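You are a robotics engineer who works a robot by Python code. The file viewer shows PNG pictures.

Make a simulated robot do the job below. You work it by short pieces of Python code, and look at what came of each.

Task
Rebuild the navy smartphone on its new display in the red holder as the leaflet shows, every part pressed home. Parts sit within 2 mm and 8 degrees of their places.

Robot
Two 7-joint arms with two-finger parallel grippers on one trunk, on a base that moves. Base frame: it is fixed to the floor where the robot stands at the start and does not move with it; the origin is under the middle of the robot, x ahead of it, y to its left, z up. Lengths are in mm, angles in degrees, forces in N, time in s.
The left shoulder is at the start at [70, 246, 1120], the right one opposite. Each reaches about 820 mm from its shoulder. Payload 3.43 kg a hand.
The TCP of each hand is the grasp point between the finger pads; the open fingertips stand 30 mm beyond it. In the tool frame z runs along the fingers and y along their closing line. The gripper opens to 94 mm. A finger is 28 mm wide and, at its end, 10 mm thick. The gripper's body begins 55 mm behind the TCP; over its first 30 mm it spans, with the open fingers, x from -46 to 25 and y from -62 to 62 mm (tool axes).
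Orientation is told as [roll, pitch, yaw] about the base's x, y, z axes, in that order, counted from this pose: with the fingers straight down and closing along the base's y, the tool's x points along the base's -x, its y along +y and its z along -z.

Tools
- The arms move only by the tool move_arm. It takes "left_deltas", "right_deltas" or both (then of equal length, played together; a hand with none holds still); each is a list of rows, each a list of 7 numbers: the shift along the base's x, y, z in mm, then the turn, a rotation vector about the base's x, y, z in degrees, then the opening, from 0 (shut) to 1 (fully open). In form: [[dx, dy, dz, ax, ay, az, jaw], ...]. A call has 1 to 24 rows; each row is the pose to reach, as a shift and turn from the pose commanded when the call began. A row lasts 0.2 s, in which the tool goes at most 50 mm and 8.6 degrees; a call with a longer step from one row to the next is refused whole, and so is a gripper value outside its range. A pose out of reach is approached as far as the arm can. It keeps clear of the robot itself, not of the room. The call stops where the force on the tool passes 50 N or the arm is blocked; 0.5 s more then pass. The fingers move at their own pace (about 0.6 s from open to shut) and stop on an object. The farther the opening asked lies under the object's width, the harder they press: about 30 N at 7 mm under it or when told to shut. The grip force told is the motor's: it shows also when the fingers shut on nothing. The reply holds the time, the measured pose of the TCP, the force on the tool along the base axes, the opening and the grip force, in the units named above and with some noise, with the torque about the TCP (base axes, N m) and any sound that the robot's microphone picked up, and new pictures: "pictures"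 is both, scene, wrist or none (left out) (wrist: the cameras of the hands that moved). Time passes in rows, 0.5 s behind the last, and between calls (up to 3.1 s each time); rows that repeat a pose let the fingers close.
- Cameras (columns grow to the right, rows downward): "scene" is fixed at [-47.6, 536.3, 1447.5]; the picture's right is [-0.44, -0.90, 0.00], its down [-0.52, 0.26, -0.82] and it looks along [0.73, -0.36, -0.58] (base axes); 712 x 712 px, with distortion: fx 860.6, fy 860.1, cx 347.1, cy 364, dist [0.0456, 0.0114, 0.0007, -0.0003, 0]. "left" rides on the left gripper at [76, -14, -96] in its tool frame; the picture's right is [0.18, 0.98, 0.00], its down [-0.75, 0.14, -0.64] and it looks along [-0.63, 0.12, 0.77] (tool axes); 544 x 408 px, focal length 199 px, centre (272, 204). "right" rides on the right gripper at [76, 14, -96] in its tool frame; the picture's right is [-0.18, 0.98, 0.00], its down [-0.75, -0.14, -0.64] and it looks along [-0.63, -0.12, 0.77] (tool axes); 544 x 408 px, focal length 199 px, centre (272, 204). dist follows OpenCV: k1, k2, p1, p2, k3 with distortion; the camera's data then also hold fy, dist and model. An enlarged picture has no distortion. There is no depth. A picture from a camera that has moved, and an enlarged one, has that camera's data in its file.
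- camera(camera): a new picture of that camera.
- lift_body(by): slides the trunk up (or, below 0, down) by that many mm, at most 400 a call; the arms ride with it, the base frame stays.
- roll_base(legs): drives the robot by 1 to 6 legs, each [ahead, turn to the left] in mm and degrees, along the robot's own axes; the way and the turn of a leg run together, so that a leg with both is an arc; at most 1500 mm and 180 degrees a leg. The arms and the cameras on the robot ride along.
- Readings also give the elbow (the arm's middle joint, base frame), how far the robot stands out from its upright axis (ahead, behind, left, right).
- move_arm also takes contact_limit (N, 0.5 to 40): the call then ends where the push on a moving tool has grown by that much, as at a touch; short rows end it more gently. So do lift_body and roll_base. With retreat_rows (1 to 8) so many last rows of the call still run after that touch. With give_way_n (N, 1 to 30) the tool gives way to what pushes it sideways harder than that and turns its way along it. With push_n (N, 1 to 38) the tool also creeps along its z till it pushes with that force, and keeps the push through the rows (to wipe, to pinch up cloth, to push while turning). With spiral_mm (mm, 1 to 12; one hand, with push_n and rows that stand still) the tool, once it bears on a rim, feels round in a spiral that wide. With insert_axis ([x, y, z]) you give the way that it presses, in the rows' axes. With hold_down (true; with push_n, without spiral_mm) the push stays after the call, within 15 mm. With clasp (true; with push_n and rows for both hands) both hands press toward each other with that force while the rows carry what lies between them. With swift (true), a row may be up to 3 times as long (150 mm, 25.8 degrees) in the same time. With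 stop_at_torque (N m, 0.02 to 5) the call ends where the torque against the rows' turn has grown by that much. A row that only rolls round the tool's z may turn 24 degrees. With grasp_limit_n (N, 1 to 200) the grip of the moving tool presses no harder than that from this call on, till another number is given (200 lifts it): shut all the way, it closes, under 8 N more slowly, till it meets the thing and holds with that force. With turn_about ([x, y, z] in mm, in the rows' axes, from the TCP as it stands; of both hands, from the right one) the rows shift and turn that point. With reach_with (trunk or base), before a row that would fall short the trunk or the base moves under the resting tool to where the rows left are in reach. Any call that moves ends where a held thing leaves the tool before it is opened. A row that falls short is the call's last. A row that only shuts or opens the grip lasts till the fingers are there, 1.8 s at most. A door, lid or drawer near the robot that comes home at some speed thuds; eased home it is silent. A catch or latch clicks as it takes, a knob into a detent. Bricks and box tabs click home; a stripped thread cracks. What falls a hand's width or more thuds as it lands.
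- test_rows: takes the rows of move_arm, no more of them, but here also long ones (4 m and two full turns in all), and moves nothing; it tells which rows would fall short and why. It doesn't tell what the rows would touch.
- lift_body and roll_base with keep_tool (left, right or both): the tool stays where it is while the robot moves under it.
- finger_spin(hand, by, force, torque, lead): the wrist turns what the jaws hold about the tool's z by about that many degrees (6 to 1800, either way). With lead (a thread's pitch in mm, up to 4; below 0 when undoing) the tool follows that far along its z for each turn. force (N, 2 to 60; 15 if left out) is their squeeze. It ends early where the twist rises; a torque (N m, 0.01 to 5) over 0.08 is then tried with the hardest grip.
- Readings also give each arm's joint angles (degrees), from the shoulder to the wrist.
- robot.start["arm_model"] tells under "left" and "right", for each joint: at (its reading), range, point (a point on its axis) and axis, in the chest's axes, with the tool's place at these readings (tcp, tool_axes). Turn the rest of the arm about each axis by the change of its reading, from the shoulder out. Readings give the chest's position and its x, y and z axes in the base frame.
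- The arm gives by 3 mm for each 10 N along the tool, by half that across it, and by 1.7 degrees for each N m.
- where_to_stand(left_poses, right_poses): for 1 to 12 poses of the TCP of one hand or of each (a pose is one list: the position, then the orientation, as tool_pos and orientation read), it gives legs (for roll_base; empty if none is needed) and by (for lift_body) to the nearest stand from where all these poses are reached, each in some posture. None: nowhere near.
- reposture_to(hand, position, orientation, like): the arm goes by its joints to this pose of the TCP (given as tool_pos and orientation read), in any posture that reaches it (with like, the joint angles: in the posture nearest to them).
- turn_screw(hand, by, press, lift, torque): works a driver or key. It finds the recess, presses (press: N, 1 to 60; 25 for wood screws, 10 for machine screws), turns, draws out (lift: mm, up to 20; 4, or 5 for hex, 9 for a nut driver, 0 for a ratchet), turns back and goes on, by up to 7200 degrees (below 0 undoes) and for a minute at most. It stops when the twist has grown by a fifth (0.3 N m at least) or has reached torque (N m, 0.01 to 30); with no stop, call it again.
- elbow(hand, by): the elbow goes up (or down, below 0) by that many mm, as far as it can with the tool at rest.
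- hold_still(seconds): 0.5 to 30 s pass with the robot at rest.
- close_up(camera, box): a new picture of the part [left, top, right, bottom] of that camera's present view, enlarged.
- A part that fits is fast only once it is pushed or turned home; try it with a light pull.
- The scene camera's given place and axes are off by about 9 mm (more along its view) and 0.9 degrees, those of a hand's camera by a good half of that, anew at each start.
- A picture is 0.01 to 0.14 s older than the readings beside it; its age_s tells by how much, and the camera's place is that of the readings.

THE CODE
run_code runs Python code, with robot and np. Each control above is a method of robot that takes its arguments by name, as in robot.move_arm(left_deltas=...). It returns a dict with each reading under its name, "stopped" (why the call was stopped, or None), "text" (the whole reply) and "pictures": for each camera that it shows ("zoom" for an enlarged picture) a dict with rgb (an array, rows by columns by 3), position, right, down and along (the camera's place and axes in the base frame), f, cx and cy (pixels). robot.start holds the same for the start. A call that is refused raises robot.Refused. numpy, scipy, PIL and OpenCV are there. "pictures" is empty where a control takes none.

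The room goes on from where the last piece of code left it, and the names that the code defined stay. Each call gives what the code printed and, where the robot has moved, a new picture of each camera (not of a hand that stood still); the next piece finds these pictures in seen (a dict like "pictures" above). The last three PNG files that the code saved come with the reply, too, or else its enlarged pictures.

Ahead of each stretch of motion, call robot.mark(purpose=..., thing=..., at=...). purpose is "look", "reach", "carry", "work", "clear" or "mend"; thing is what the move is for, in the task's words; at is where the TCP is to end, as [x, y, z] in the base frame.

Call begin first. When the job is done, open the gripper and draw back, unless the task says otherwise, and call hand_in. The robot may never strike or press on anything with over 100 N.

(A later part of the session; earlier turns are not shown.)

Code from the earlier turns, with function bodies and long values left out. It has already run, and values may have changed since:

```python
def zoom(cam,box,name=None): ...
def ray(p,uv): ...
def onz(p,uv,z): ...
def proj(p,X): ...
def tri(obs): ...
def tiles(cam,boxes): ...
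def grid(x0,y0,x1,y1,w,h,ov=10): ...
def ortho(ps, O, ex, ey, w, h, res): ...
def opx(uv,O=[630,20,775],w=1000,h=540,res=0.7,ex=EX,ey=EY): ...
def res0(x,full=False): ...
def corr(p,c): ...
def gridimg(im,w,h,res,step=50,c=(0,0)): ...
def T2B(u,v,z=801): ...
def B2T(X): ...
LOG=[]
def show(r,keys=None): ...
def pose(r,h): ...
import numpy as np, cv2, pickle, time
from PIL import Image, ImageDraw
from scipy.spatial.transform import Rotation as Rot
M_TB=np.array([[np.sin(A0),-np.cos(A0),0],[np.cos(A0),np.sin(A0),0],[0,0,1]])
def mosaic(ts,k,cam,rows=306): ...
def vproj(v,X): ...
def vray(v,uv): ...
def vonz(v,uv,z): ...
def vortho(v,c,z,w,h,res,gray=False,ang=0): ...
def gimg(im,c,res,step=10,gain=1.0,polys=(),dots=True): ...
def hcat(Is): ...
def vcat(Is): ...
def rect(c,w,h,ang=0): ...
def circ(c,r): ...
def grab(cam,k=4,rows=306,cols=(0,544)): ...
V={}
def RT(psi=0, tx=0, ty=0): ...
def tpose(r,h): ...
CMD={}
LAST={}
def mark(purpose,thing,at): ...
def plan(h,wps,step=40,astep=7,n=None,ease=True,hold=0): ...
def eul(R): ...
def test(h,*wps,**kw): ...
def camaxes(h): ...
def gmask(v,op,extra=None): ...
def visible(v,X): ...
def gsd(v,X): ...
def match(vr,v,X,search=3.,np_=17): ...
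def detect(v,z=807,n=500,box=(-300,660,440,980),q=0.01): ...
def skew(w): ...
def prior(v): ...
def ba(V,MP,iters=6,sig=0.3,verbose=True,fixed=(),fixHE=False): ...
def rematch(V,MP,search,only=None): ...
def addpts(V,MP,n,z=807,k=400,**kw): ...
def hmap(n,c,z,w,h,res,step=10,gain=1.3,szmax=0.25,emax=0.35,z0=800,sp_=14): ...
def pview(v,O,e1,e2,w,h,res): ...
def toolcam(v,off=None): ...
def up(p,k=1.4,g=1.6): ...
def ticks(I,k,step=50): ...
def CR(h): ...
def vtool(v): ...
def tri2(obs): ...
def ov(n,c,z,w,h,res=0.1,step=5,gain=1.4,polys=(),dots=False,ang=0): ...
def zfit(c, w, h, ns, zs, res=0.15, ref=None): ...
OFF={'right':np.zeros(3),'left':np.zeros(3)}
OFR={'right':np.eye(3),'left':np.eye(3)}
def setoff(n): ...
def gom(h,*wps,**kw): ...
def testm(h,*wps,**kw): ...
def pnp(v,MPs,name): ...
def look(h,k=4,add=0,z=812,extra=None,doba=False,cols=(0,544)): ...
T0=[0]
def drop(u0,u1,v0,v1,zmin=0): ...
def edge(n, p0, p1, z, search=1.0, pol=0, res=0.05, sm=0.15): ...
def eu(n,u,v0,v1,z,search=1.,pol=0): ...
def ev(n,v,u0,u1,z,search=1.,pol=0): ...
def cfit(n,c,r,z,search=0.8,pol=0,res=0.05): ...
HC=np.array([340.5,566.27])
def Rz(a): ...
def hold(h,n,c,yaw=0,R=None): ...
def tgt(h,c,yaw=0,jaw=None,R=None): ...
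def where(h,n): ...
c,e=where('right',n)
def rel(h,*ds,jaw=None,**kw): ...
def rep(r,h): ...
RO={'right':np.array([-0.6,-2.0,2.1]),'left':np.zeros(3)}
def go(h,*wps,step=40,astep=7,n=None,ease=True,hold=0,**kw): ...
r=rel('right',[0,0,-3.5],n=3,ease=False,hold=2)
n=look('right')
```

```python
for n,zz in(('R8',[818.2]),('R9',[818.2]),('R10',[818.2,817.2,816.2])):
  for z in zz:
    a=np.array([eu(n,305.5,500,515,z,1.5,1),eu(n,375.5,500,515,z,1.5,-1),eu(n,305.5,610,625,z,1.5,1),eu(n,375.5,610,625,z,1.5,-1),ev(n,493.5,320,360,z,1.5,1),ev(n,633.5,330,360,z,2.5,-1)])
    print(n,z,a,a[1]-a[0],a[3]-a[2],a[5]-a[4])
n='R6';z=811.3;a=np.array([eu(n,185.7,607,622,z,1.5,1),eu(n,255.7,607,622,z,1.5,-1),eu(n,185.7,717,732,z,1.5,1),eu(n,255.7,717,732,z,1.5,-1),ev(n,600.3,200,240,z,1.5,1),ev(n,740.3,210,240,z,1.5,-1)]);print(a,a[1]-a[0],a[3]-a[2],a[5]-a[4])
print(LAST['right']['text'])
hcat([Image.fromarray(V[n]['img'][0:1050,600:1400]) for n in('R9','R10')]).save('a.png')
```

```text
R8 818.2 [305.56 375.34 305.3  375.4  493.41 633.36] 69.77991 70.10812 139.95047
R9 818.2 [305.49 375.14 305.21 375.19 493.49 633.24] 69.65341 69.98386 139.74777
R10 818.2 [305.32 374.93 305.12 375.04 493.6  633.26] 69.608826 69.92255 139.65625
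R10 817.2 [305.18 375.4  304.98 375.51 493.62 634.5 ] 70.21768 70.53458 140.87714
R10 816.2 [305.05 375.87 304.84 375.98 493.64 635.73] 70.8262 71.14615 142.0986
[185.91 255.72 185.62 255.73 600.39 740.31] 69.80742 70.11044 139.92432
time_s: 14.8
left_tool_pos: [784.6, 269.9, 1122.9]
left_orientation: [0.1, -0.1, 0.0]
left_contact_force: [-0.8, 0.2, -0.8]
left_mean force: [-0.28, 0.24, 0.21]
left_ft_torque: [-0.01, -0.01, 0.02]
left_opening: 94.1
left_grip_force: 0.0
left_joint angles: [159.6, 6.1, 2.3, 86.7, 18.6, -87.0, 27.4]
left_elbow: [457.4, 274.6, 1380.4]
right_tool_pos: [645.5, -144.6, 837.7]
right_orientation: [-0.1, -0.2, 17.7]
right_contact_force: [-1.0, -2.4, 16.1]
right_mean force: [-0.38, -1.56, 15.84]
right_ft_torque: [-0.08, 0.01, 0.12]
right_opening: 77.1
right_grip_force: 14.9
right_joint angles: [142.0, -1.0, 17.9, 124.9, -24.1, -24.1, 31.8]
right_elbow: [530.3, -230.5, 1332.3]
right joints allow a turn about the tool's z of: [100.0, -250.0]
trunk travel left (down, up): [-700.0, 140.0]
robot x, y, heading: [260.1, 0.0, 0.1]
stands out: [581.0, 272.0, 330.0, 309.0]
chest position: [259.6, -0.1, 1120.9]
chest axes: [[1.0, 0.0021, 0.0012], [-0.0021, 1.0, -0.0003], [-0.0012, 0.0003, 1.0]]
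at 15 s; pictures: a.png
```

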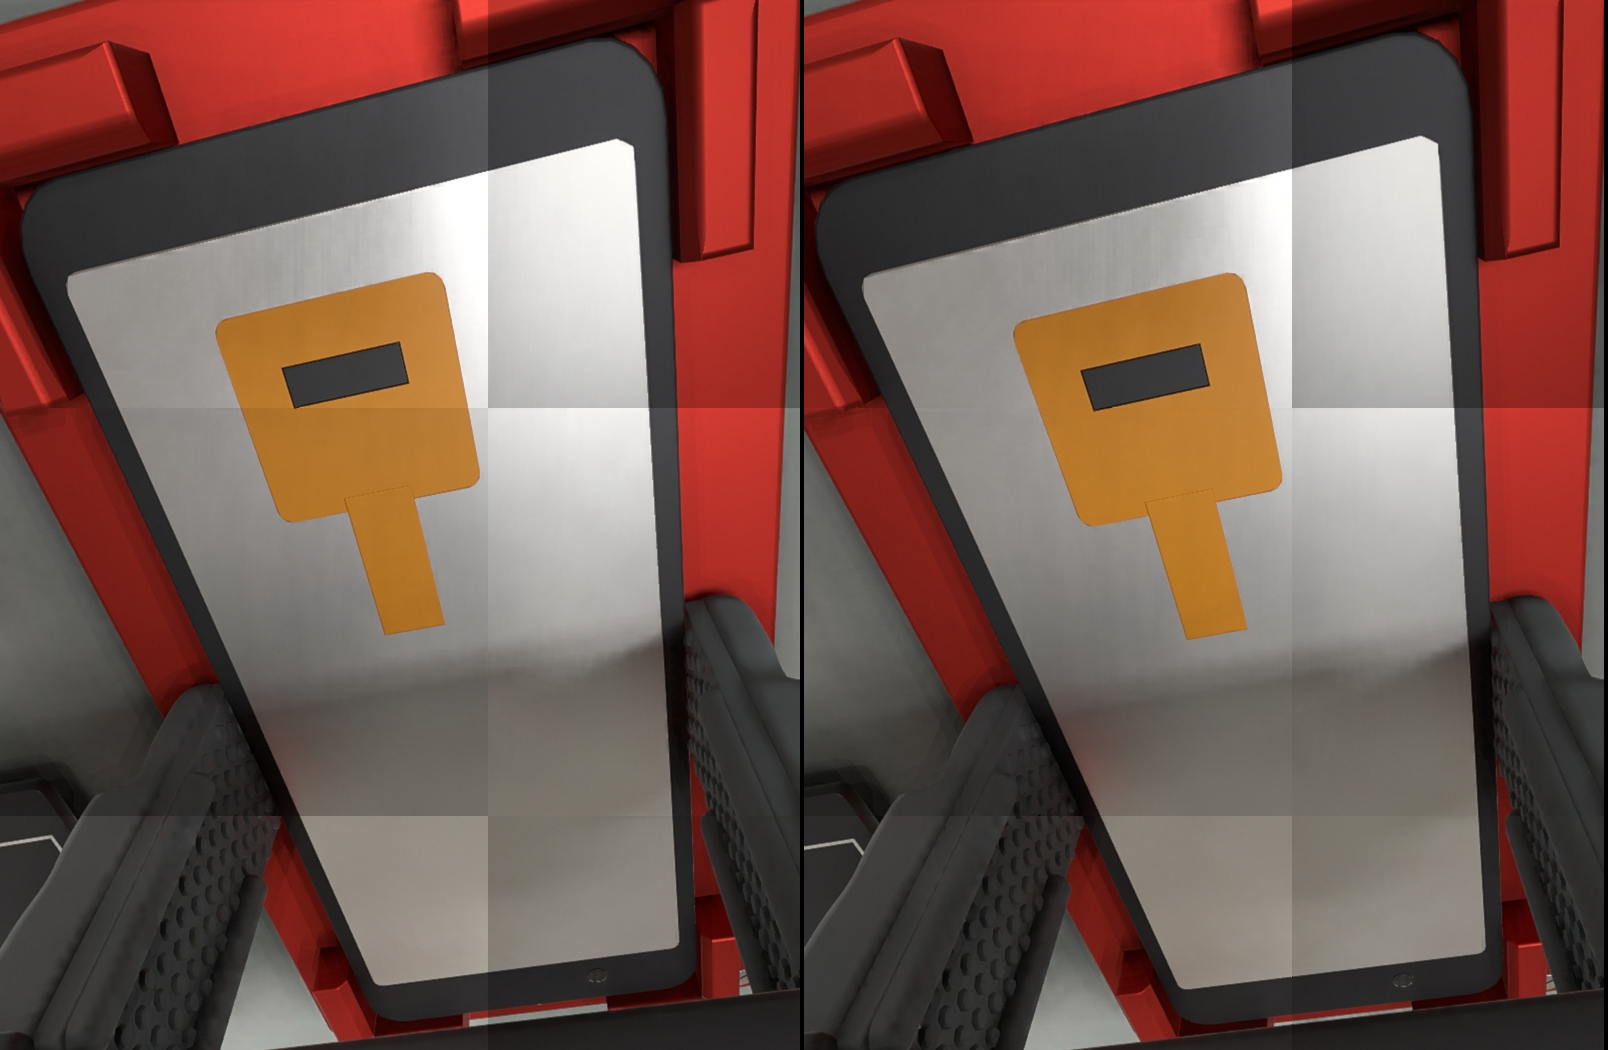

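```python
OFF['right']=np.array([2.9,-3.0,4.6]);OFR['right']=vtool(V['R7'])[1]@CMD['right']['R'].T
mark('clear','display',[340,567,870])
gom('right',([340.5,567.3,843.5],None,85),n=2,ease=False)
mark('reach','frame',[115.5,673,836.5])
testm('right',([338,569,868],RT(0),86),([225,620,885],RT(0),88),([116,673,866],RT(0),88))
gom('right',([338,569,868],RT(0),86),([225,620,885],RT(0),88),([116,673,866],RT(0),88),hold=1)
T0[0]=0
n=look('right',add=300,z=811)
hmap(n,(115,675),810.3,130,190,0.14,sp_=20).save('a.png');show(LAST['right'],['right_joint','right_elbow'])
```

```text
r t=15.9 pos [336.24 568.52 841.2 ] cmd [337.6 570.3 838.9] F [ 0.1  -0.03  0.1 ] T [ 0.   -0.02 -0.01] open 84.7 grip 0.1 stop None
8 every row is in reach
r t=19.0 pos [110.56 674.23 864.7 ] cmd [113.1 676.  861.4] F [ 0.06 -0.13 -1.3 ] T [-0.01 -0.02 -0.03] open 87.5 grip 0.1 stop None
R11 pts 222 res 0.16 TCP [115.39 673.2  867.06] ori [ 0.02 -0.46 -0.35] OFF [ 2.29 -2.8   5.66] vs prior [ 0.81 -0.58  1.31]
{'stopped': None, 'right_joint angles': [115.4, -9.6, 55.1, 86.7, -39.0, -66.9, 79.0], 'right_elbow': [591.3, -172.8, 1224.2]}
at 19 s; pictures: scene, right, a.png
```

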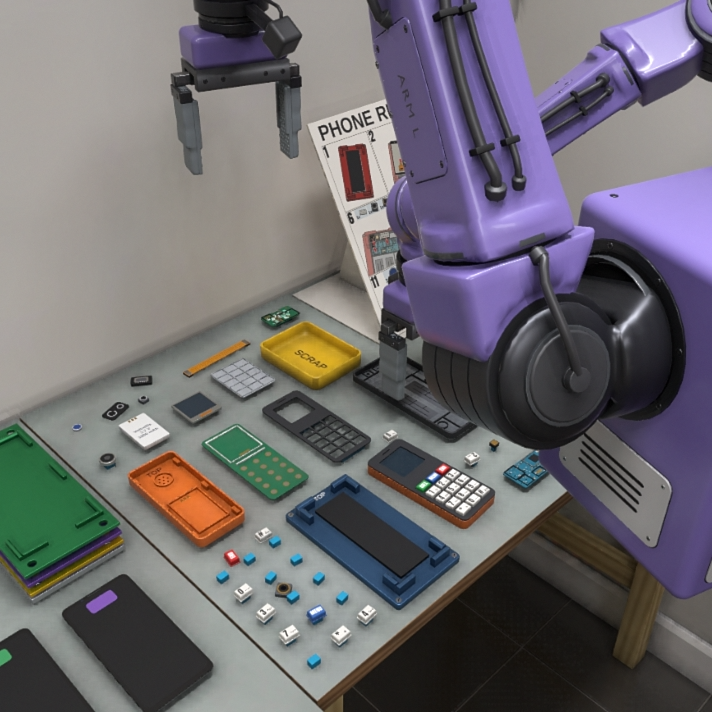

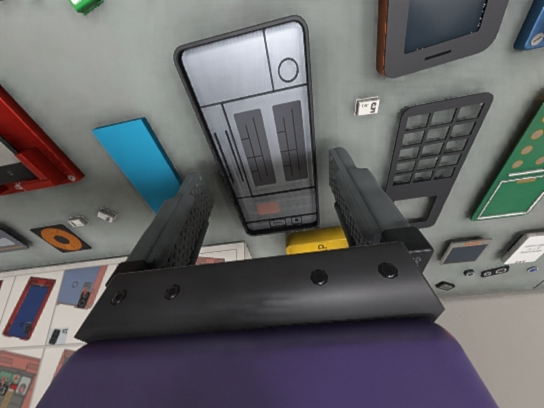

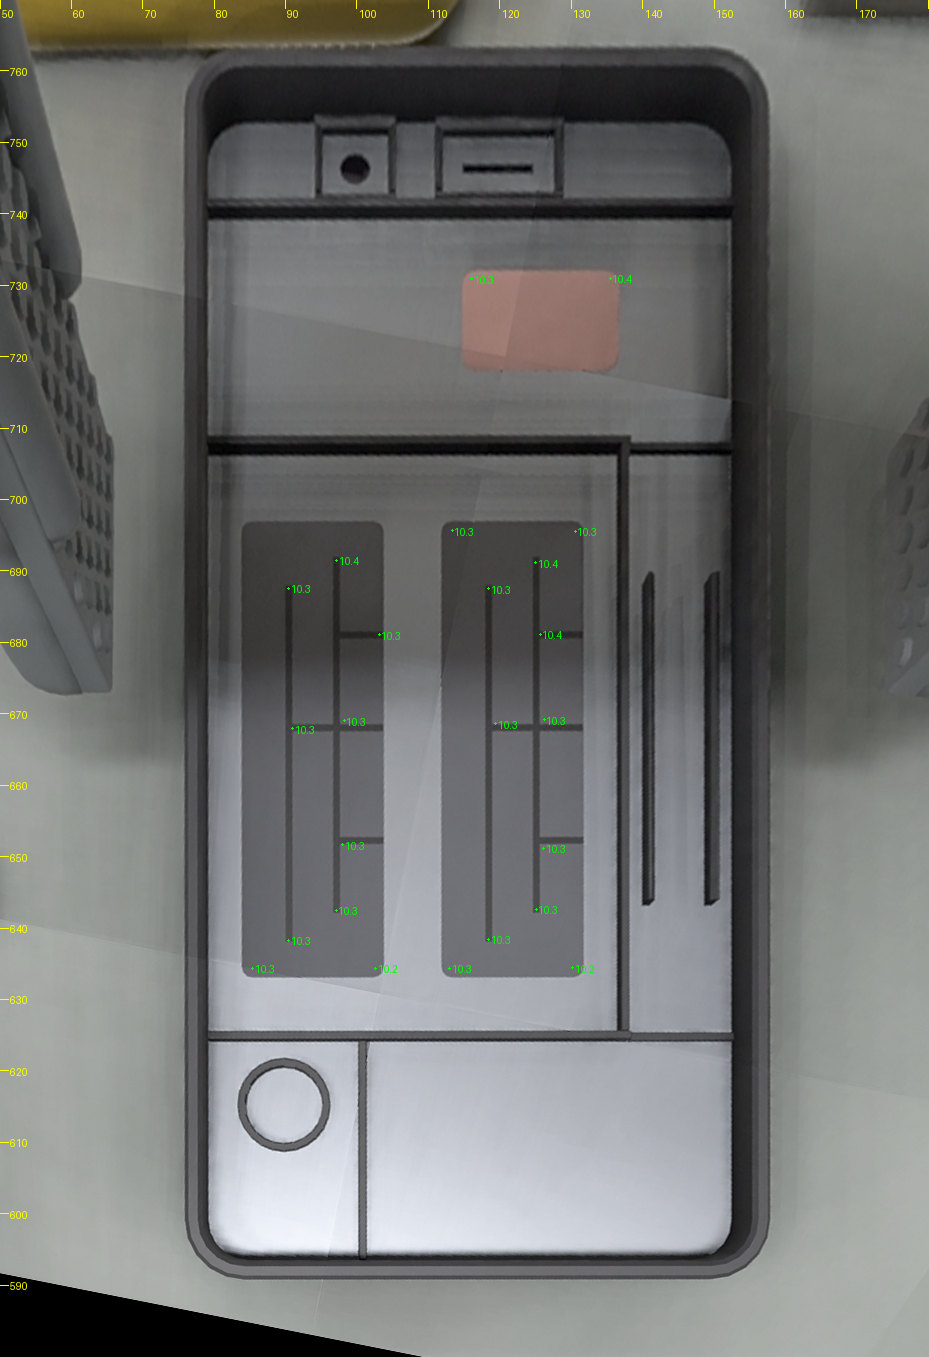

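```python
gom('right',([115.75,673.3,840],RT(0),84),step=20)
gom('right',(None,None,66),n=1,hold=2,grasp_limit_n=40)
drop(70,162,585,765)
n=look('right')
z=810.3
print(np.array([eu(n,79.1,603,608,z,1,1),eu(n,79.1,720,735,z,1,1),eu(n,152.4,603,620,z,1,-1),eu(n,152.4,720,735,z,1,-1),ev(n,594.2,105,140,z,1,1),ev(n,752.9,132,144,z,1,-1)]))
for z in(817.5,818,818.5,819): print(z,np.array([eu(n,77.2,603,620,z,1,-1),eu(n,154.3,603,620,z,1,1),ev(n,592,105,140,z,1.2,-1),ev(n,755,132,144,z,1.5,1)]))
hcat([ov(n,(115.75,725),810.3,90,75,0.1),ov(n,(115.75,622),810.3,90,75,0.1)]).resize((1600,665)).save('a.png')
```

```text
r t=20.5 pos [111.31 675.88 836.7 ] cmd [113.46 676.1  834.34] F [ 0.75  0.7  -0.5 ] T [-0.03 -0.01  0.03] open 84.0 grip 0.1 stop None
r t=21.4 pos [111.24 676.01 836.6 ] cmd [113.46 676.1  834.34] F [-0.1  1.3  0.5] T [ 0.03 -0.03  0.  ] open 76.9 grip 29.6 stop None
R12 pts 76 res 0.16 TCP [116.15 673.83 839.03] ori [-0.07  0.22  0.12] OFF [ 2.69 -2.27  4.69] vs prior [1.59 0.61 0.93]
[ 79.39  79.28 152.77 152.66 594.68 753.27]
817.5 [ 76.94 155.21 591.29 754.89]
818 [ 77.03 154.96 591.32 754.2 ]
818.5 [ 77.12 154.7  591.35 753.51]
819 [ 77.22 154.45 591.38 756.43]
at 21 s; pictures: scene, right, a.png
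```

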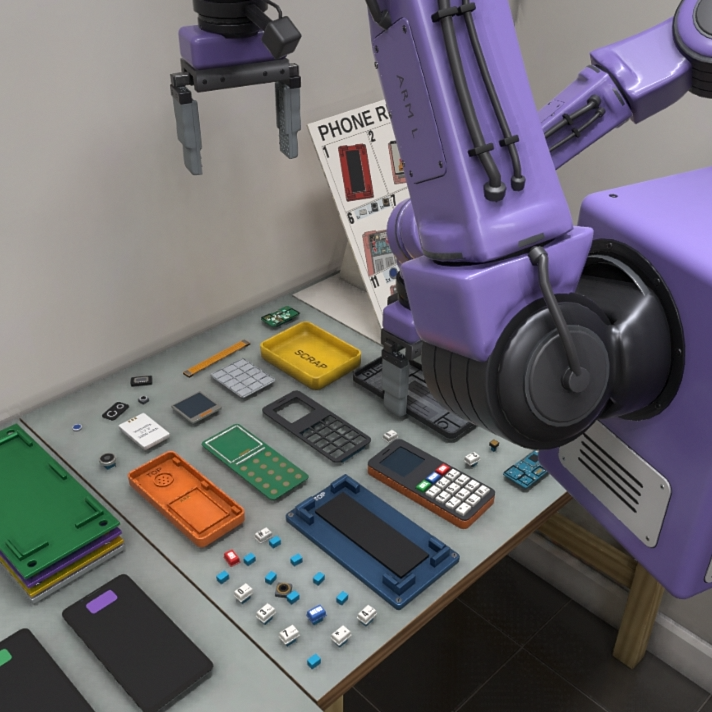

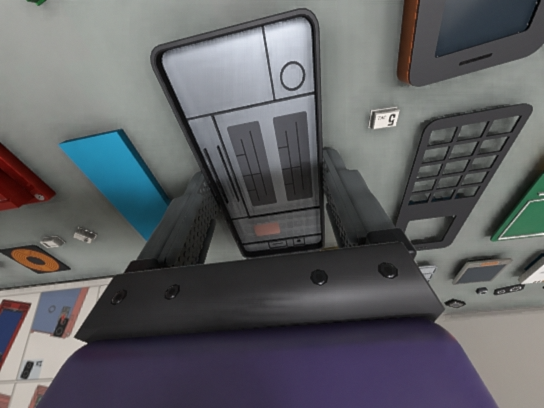

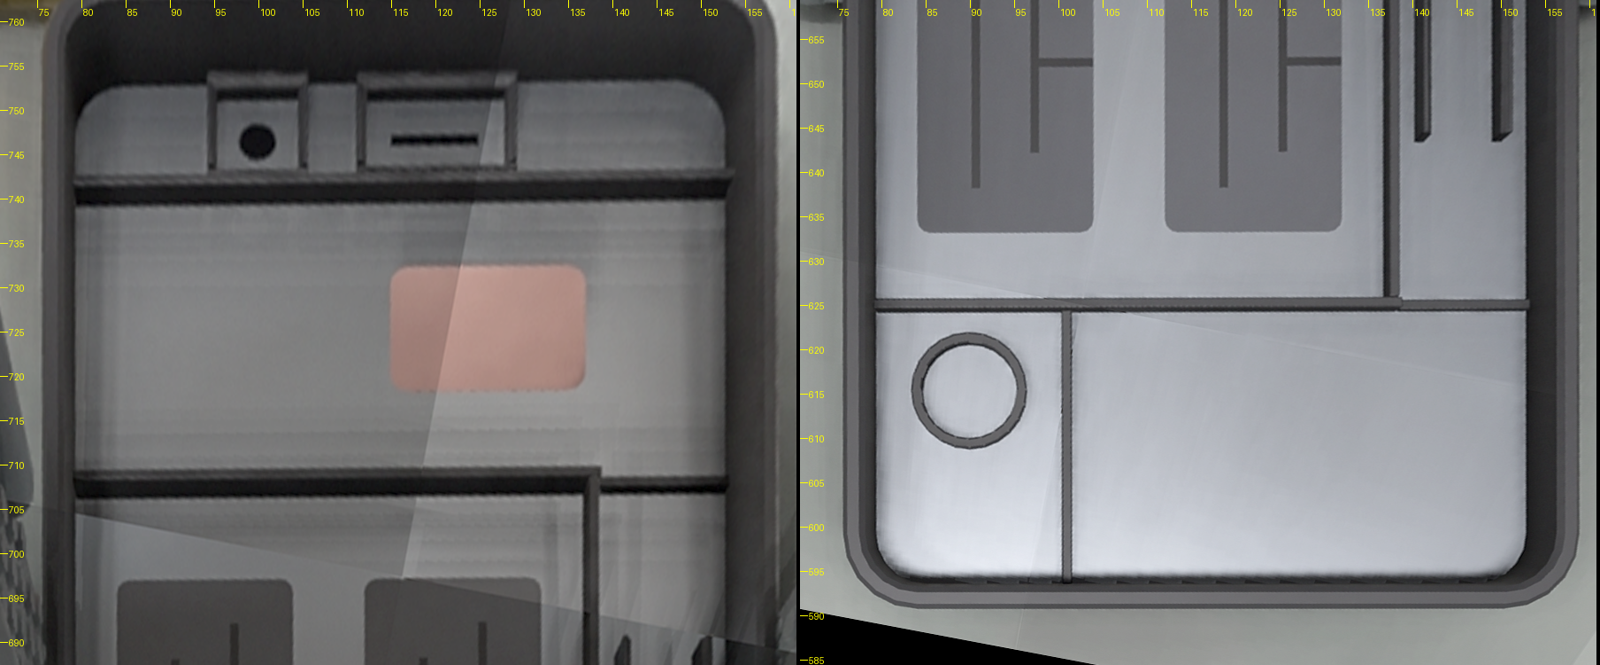

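```python
hold('right','R12',[115.95,673.25,810.3],0.05)
FC=np.array([340.35,566.35])
mark('carry','frame',tgt('right',[*FC,819.2])[0])
gom('right',tgt('right',[117,672,834]),tgt('right',[315,580,842]),tgt('right',[*FC,827]),step=35,hold=2)
n=look('right');c,e=where('right',n);print(c,e)
ov(n,HC,c[2],130,190,0.18,10,polys=[(rect(c,73.4,159.6,e[2]),(0,255,0))]).save('a.png')
```

```text
in hand [ 0.54  0.09 28.73]
r t=24.1 pos [335.77 567.41 853.6 ] cmd [337.86 569.2  851.04] F [-0.25  0.19 -0.5 ] T [-0.    0.03  0.01] open 76.9 grip 29.7 stop None
R13 pts 81 res 0.07 TCP [339.33 564.9  855.86] ori [-0.05  0.17  0.14] OFF [ 1.47 -4.31  4.82] vs prior [-0.2   0.35  1.81]
[339.15 564.33 827.13] [ 0.02 -0.05  0.07]
at 24 s; pictures: scene, right, a.png
```

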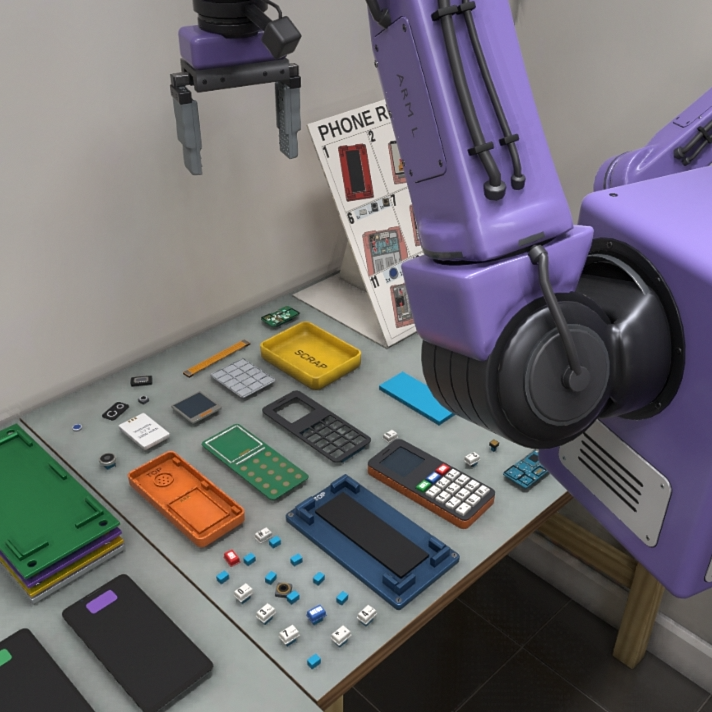

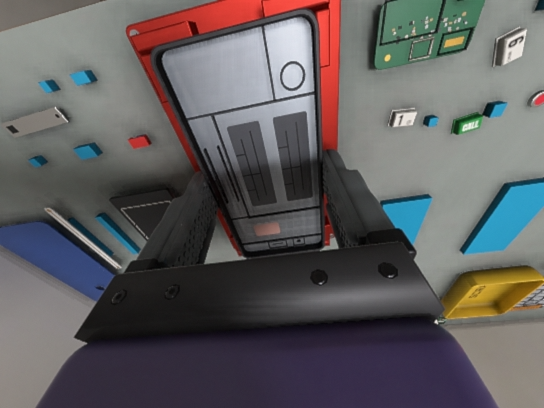

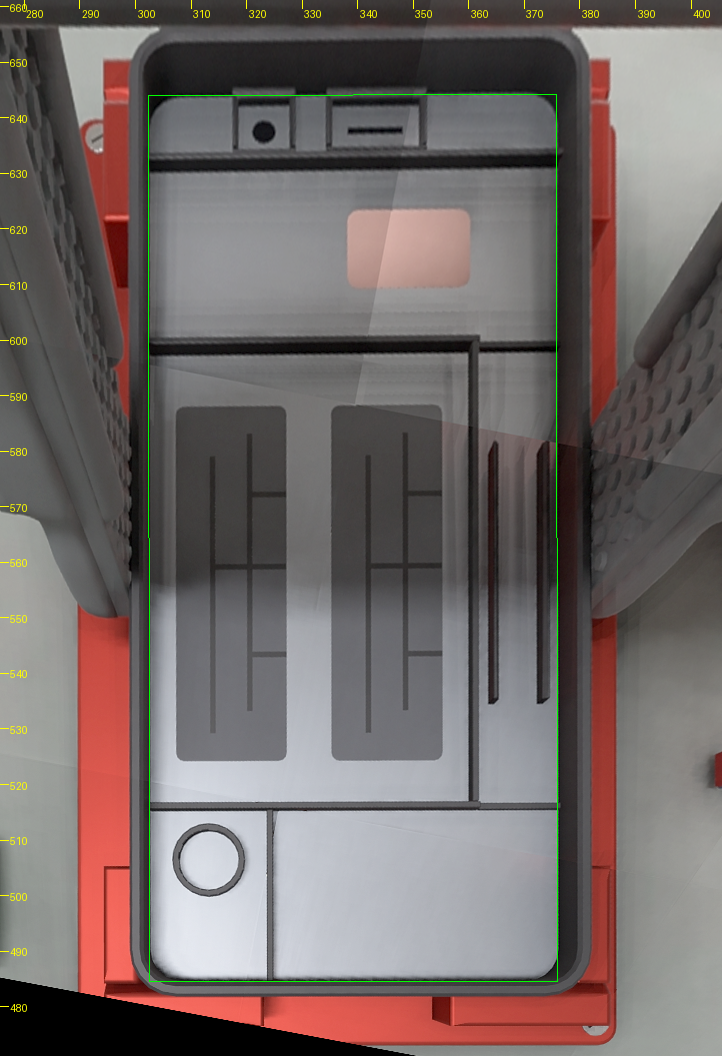

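```python
gom('right',tgt('right',[*FC,824.3]),n=2,hold=1)
n=look('right');c,e=where('right',n);print(c,e)
Image.new('RGB',(8,8)).save('a.png')
```

```text
r t=24.7 pos [339.02 568.99 850.4 ] cmd [339.08 571.23 848.21] F [-0.38  0.44 -0.5 ] T [-0.06 -0.    0.02] open 76.9 grip 29.8 stop None
R14 pts 75 res 0.06 TCP [341.69 567.34 853.12] ori [-0.08  0.2   0.14] OFF [ 2.6  -3.9   4.91] vs prior [-0.34 -0.11  0.43]
[341.49 566.75 824.39] [-0.01 -0.02  0.06]
at 25 s; pictures: scene, right, a.png
```

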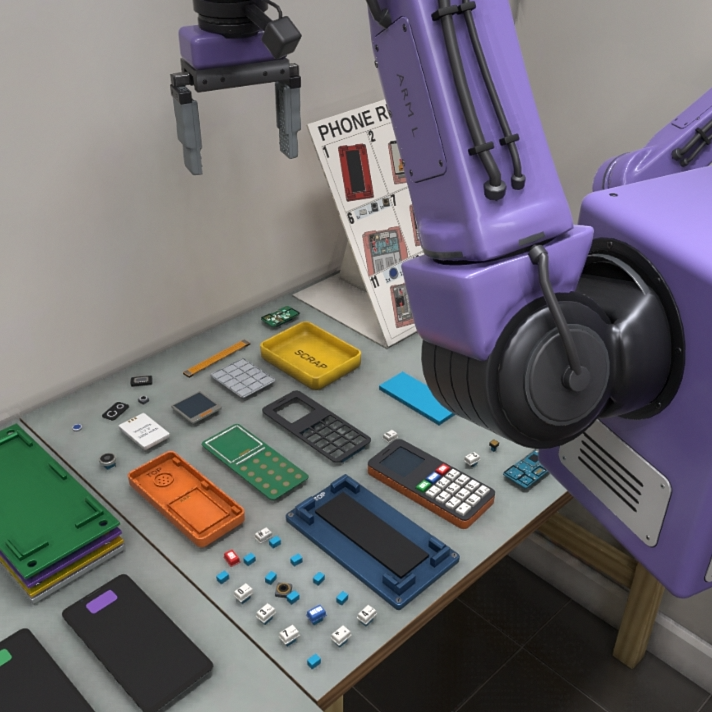

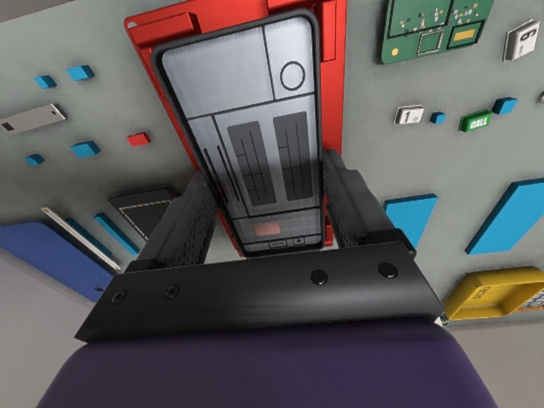

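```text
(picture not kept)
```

```python
n=look('right');print(where('right',n))
r=robot.hold_still(seconds=0.5);LOG.append(r);rep(r,'right')
n=look('right');print(where('right',n))
Image.new('RGB',(8,8)).save('a.png')
```

```text
R15 pts 75 res 0.06 TCP [341.69 567.34 853.12] ori [-0.08  0.2   0.14] OFF [ 2.61 -3.9   4.91] vs prior [-0.34 -0.11  0.43]
(array([341.5 , 566.75, 824.39]), array([-0.01, -0.02,  0.06]))
r t=25.2 pos [339.08 569.18 850.5 ] cmd [339.08 571.23 848.21] F [0.03 0.41 0.  ] T [-0.01  0.03 -0.02] open 76.9 grip 29.7 stop None
R16 pts 77 res 0.07 TCP [341.71 567.48 853.22] ori [-0.04  0.19  0.12] OFF [ 2.63 -3.76  5.01] vs prior [-0.38 -0.13  0.48]
(array([341.52, 566.91, 824.49]), array([ 0.03, -0.03,  0.05]))
at 25 s; pictures: scene, a.png
```

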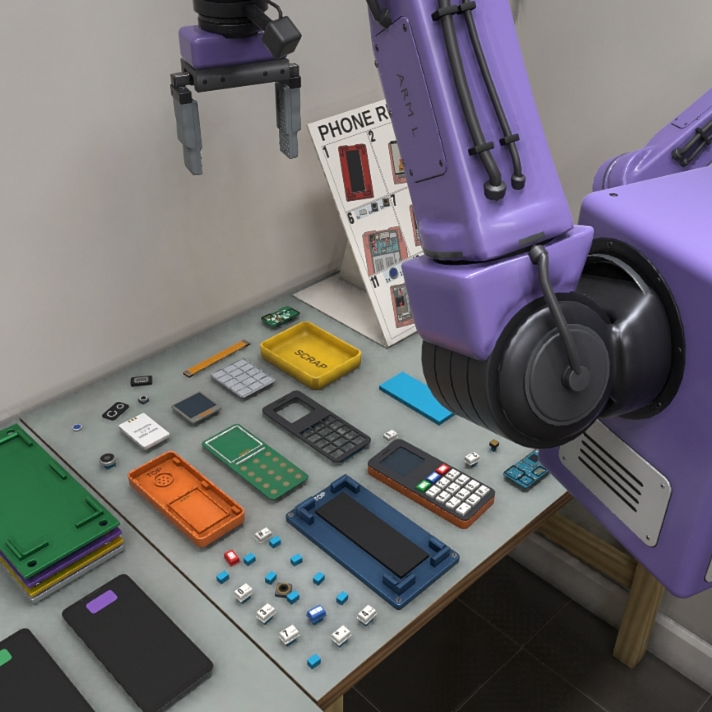

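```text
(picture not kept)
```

```python
gom('right',tgt('right',[*FC,823.2]),tgt('right',[*FC,817.6]),n=6,ease=False,contact_limit=6)
n=look('right');print(where('right',n))
ov(n,HC,819.2,130,190,0.25,10,polys=[(rect(FC,73.4,159.6,0),(0,255,0))]).save('a.png')
```

```text
r t=27.2 pos [337.25 568.72 846.9 ] cmd [337.85 570.72 844.8 ] F [-0.31 -0.32  0.5 ] T [0.03 0.02 0.01] open 76.9 grip 30.1 stop stopped in row 6 (right hand): the force on the tool changed by as much as was asked; the commanded pose now lies on the row's line, as far along as the tool got
    ['heard: snap', "stopped in row 6 (right hand): the force on the tool changed by as much as was asked; the commanded pose now lies on the row's line, as far along as the tool got"]
R17 pts 66 res 0.05 TCP [340.53 567.19 848.82] ori [-0.02  0.22  0.11] OFF [ 2.68 -3.53  4.02] vs prior [ 0.16  0.27 -0.45]
(array([340.33, 566.64, 820.09]), array([ 0.05, -0.  ,  0.03]))
at 27 s; pictures: scene, right, a.png
```

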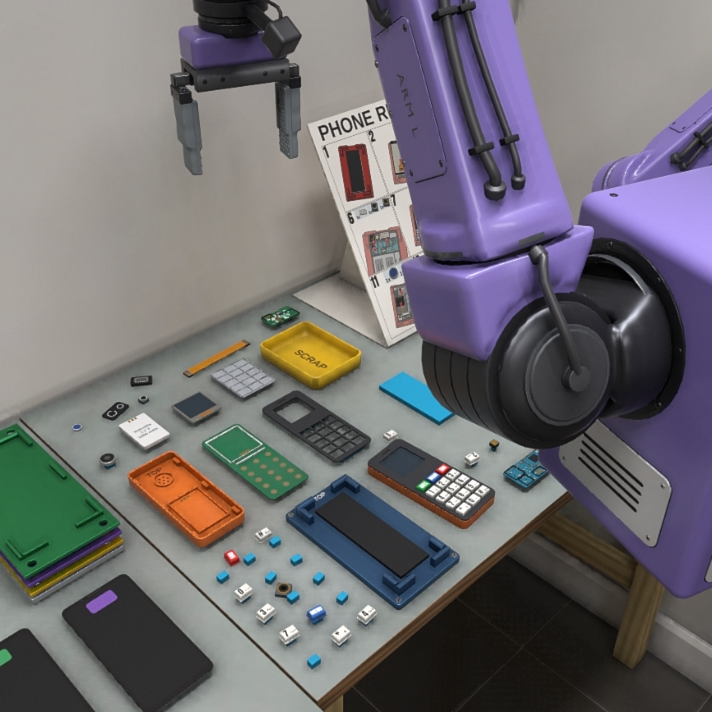

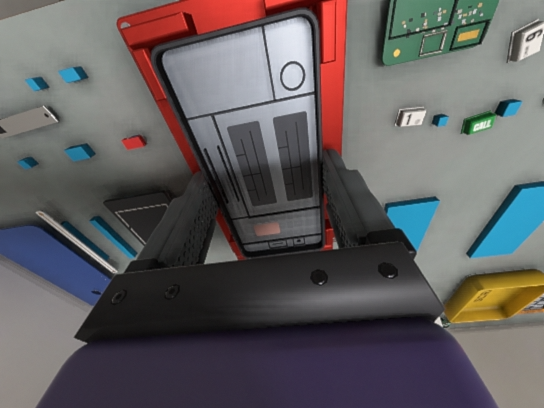

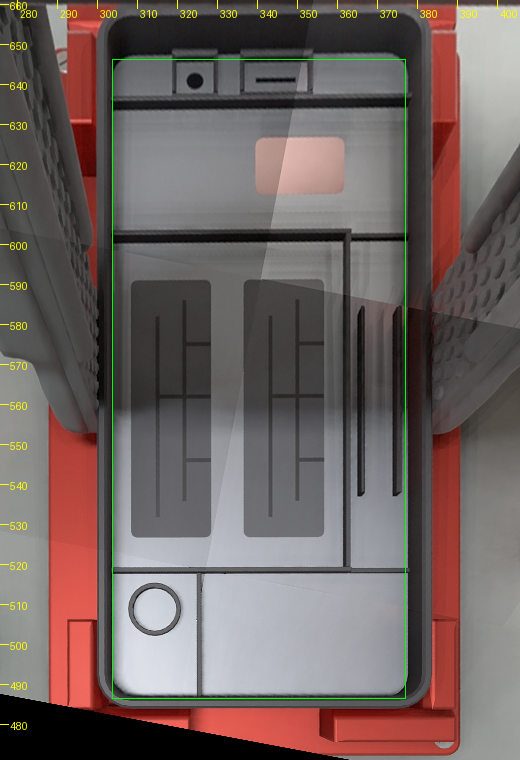

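```python
def go(h,*wps,step=40,astep=7,n=None,ease=True,hold=0,**kw):
    rows,end=plan(h,wps,step,astep,n,ease,hold);c=CMD[h]
    r=robot.move_arm(**{h+'_deltas':rows},**kw);LOG.append(r);LAST[h]=r
    p,R=tpose(r,h)
    if r['stopped'] and "row's line" in r['stopped']:
        import re;k=int(re.search(r'row (\d+)',r['stopped']).group(1));A=np.vstack([np.zeros(7),np.array(rows)]);A[0,6]=c['j']
        best=None
        for i in range(max(1,k-3),min(k,len(rows))+1):
            a=c['p']+M_TB@A[i-1,:3];b=c['p']+M_TB@A[i,:3];d=b-a;t=np.clip((p-RO[h]-a)@d/max(d@d,1e-9),-3 if i==1 else 0,1);q=a+t*d;e=np.linalg.norm(q-p+RO[h])
            if best is None or e<best[0]: best=(e,q,A[i-1]+max(t,0)*(A[i]-A[i-1]))
        end['p']=best[1];end['R']=Rot.from_rotvec(np.radians(M_TB@best[2][3:6])).as_matrix()@c['R']
    elif r['stopped'] or 'push_n' in kw: end['p']=p-RO[h]
    CMD[h]=end;rep(r,h);return r
def rep(r,h):
    p,R=tpose(r,h)
    print(f"{h[0]} t={r['time_s']} pos",p,'cmd',CMD[h]['p'],'F',M_TB@r[h+'_contact_force'],'T',M_TB@r[h+'_ft_torque'],'open',r[h+'_opening'],'grip',r[h+'_grip_force'])
    known=('time_s','left_','right_','trunk t','robot x','stands','chest','right joints allow','left joints allow')
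    ex=[l for l in r['text'].split('\n') if not l.startswith(known)]
    if ex: print('   ',ex)
mark('work','frame',tgt('right',[*FC,819.5])[0])
r=rel('right',[0,0,-4.5],n=3,ease=False,hold=1)
n=look('right');print(where('right',n))
for z in (819,819.5,820): print(z,np.array([eu(n,303.7,495,502,z,1,1),eu(n,377,495,510,z,1,-1),ev(n,527,312,325,z,1.5,-1),ev(n,591,312,325,z,1.5,1)]))
z=810.3;n='R12';print(np.array([eu(n,79.3,603,608,z,1,1),eu(n,152.7,603,620,z,1,-1),ev(n,633.5,88,101,z,1.5,-1),ev(n,697.5,88,101,z,1.5,1)]))
Image.new('RGB',(8,8)).save('a.png')
```

```text
r t=28.1 pos [338.58 568.92 845.7 ] cmd [337.85 570.72 840.3 ] F [ 0.73 -0.66  7.8 ] T [-0.05  0.13  0.02] open 77.0 grip 30.2
R18 pts 67 res 0.10 TCP [340.51 567.27 848.17] ori [-0.02  0.46  0.15] OFF [ 2.66 -3.45  7.87] vs prior [-1.07  0.02  1.07]
(array([340.19, 566.72, 819.44]), array([0.06, 0.24, 0.08]))
819 [303.58 377.12 526.85 591.02]
819.5 [303.66 376.9  526.7  590.61]
820 [303.74 376.67 526.56 590.2 ]
[ 79.39 152.77 633.25 697.12]
at 28 s; pictures: scene, a.png
```

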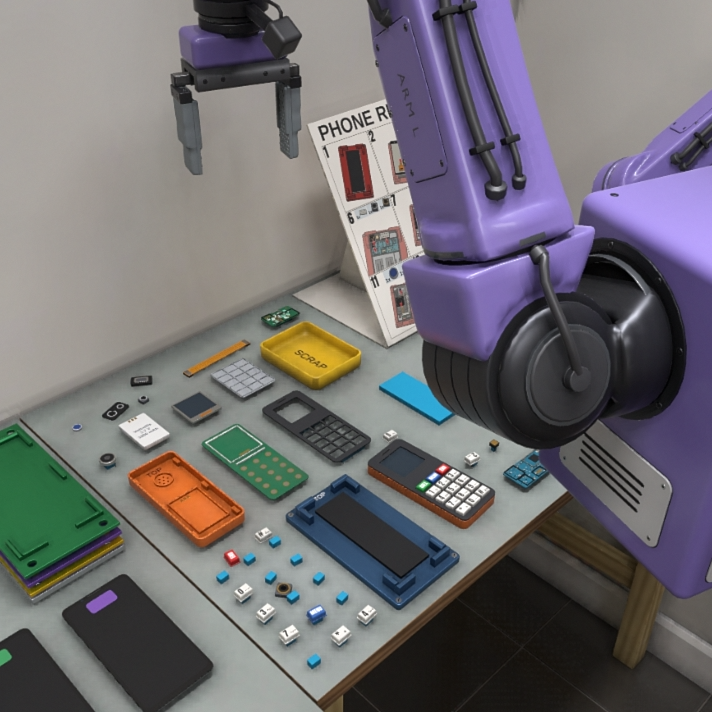

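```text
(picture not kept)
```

```python
for n in('R2','R3','R4','R11'): print(n,V[n]['o'])
# ring on the frame as it lay on its pedestal (floor 810.3)
for n in('R3','R4','R11'):
    for z in(811.3,812.3): print(n,z,cfit(n,(89.7,615.2),6.3,z,0.7))
Is=[]
for n in('R3','R4','R11'): Is.append(ov(n,(95,618),810.3,36,30,0.07,gain=1.6))
Js=[ov(n,(150,552),806,34,22,0.07,gain=1.3) for n in('R3','R14','R1')]
Ks=[ov(n,(108,552),813,34,22,0.07,gain=1.3) for n in('R3','L0','R0')]
vcat([hcat(Is),hcat(Js),hcat(Ks)]).save('a.png')
```

```text
R2 [ 392.61  529.82 1144.59]
R3 [ 288.91  510.95 1030.26]
R4 [202.69 597.75 960.79]
R11 [ 95.59 597.68 958.57]
R3 811.3 [ 90.41 614.85   6.62   0.12]
R3 812.3 [ 89.9  615.06   6.48   0.04]
R4 811.3 [ 89.06 615.25   6.46   0.03]
R4 812.3 [ 89.83 615.13   6.42   0.01]
R11 811.3 [ 89.78 615.2    6.5    0.03]
R11 812.3 [ 89.82 615.08   6.46   0.03]
at 28 s; pictures: a.png
```

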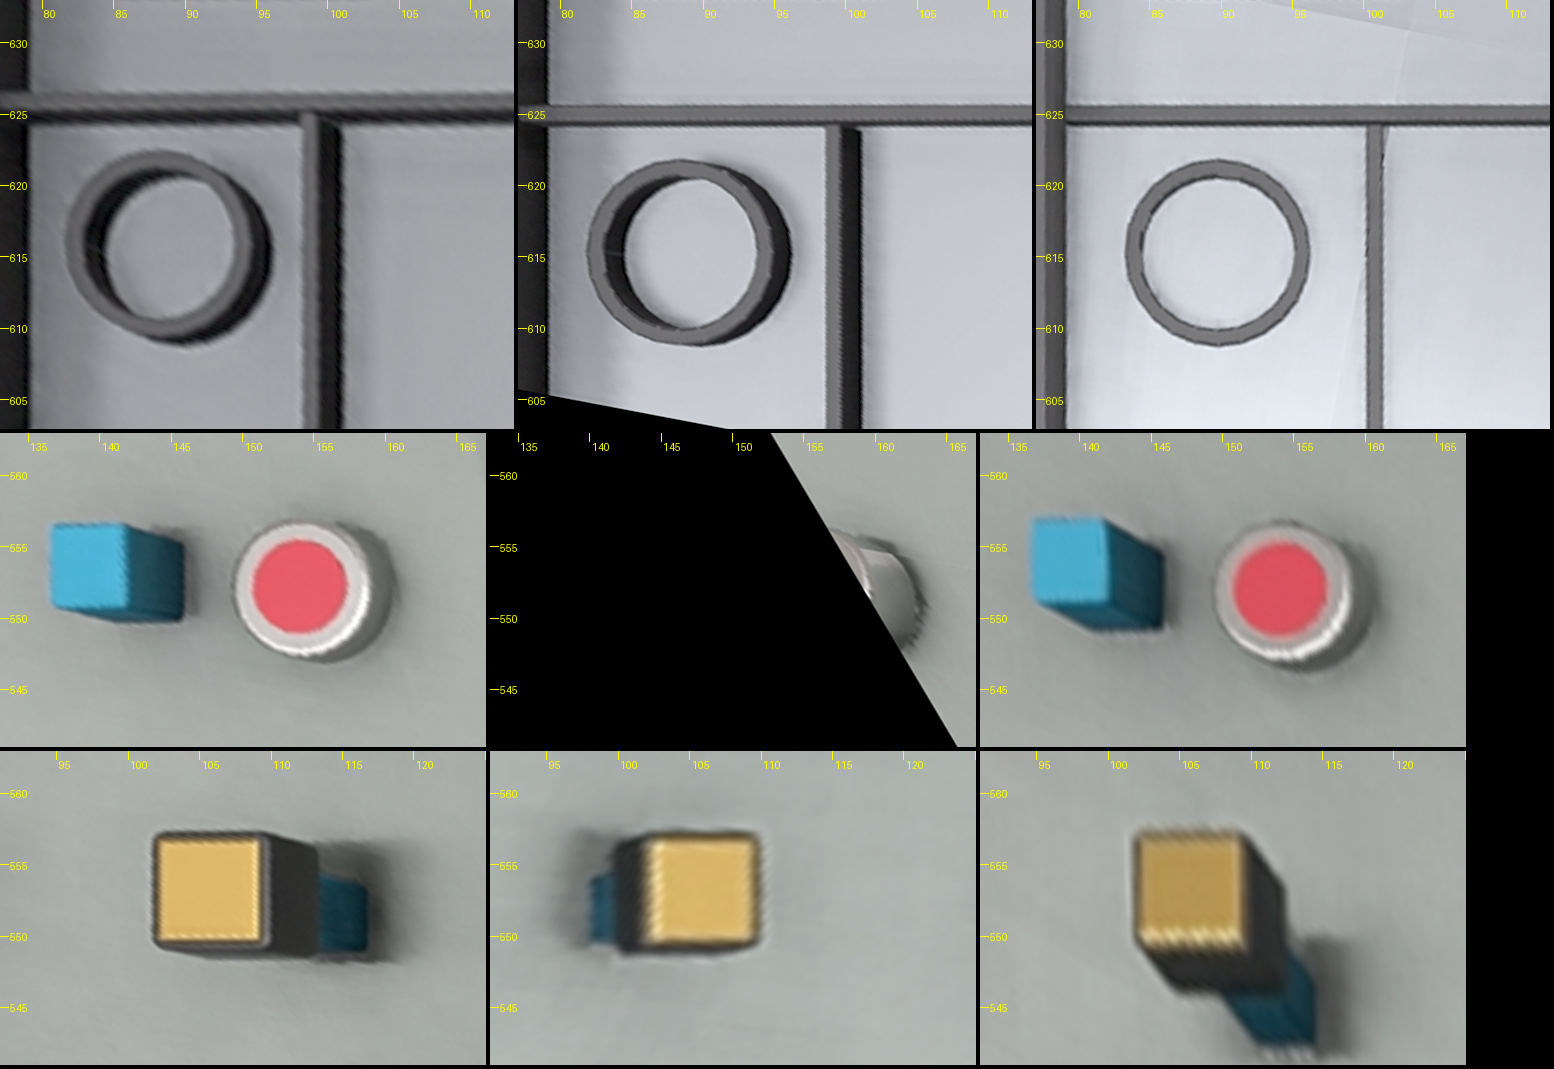

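```python
OFF['right']=np.array([2.65,-3.5,4.9]);OFR['right']=vtool(V['R16'])[1]@CMD['right']['R'].T
mark('clear','frame',[340,567,875])
gom('right',([340.5,567.3,849.5],None,85),n=2,ease=False)
mark('reach','vibration motor',[160,552.2,834.5])
W=[([338,567,876],RT(0),85),([250,560,885],RT(45),50),([160,552.2,856],RT(90),22)]
testm('right',*W,astep=7.5)
gom('right',*W,astep=7.5)
n=look('right',add=200,z=808);show(LAST['right'],['right_joint','right_elbow','allow'])
hmap(n,(150,540),806,130,110,0.11,sp_=20).save('a.png')
```

```text
r t=29.1 pos [337.47 569.07 845.3 ] cmd [337.85 570.8  844.6 ] F [ 0.32 -0.31 -0.5 ] T [ 0.02  0.03 -0.02] open 84.9 grip 0.1
15 every row is in reach
r t=32.7 pos [156.6  554.13 852.4 ] cmd [157.35 555.7  851.1 ] F [-0.73  0.03  0.4 ] T [ 0.05 -0.02  0.01] open 22.3 grip 0.0
few points 0
few points 0
R19 pts 0 res 9.00 TCP [159.86 553.58 854.74] ori [-0.4   0.02 89.91] OFF [ 2.51 -2.12  3.64] vs prior [ 1.99 -3.8   0.61]
{'stopped': None, 'right_joint angles': [112.9, 8.2, 60.3, 118.7, -62.1, -67.3, 12.3], 'right_elbow': [603.5, -262.0, 1221.1], "right joints allow a turn about the tool's z of": [170.0, -200.0]}
at 33 s; pictures: scene, right, a.png
```

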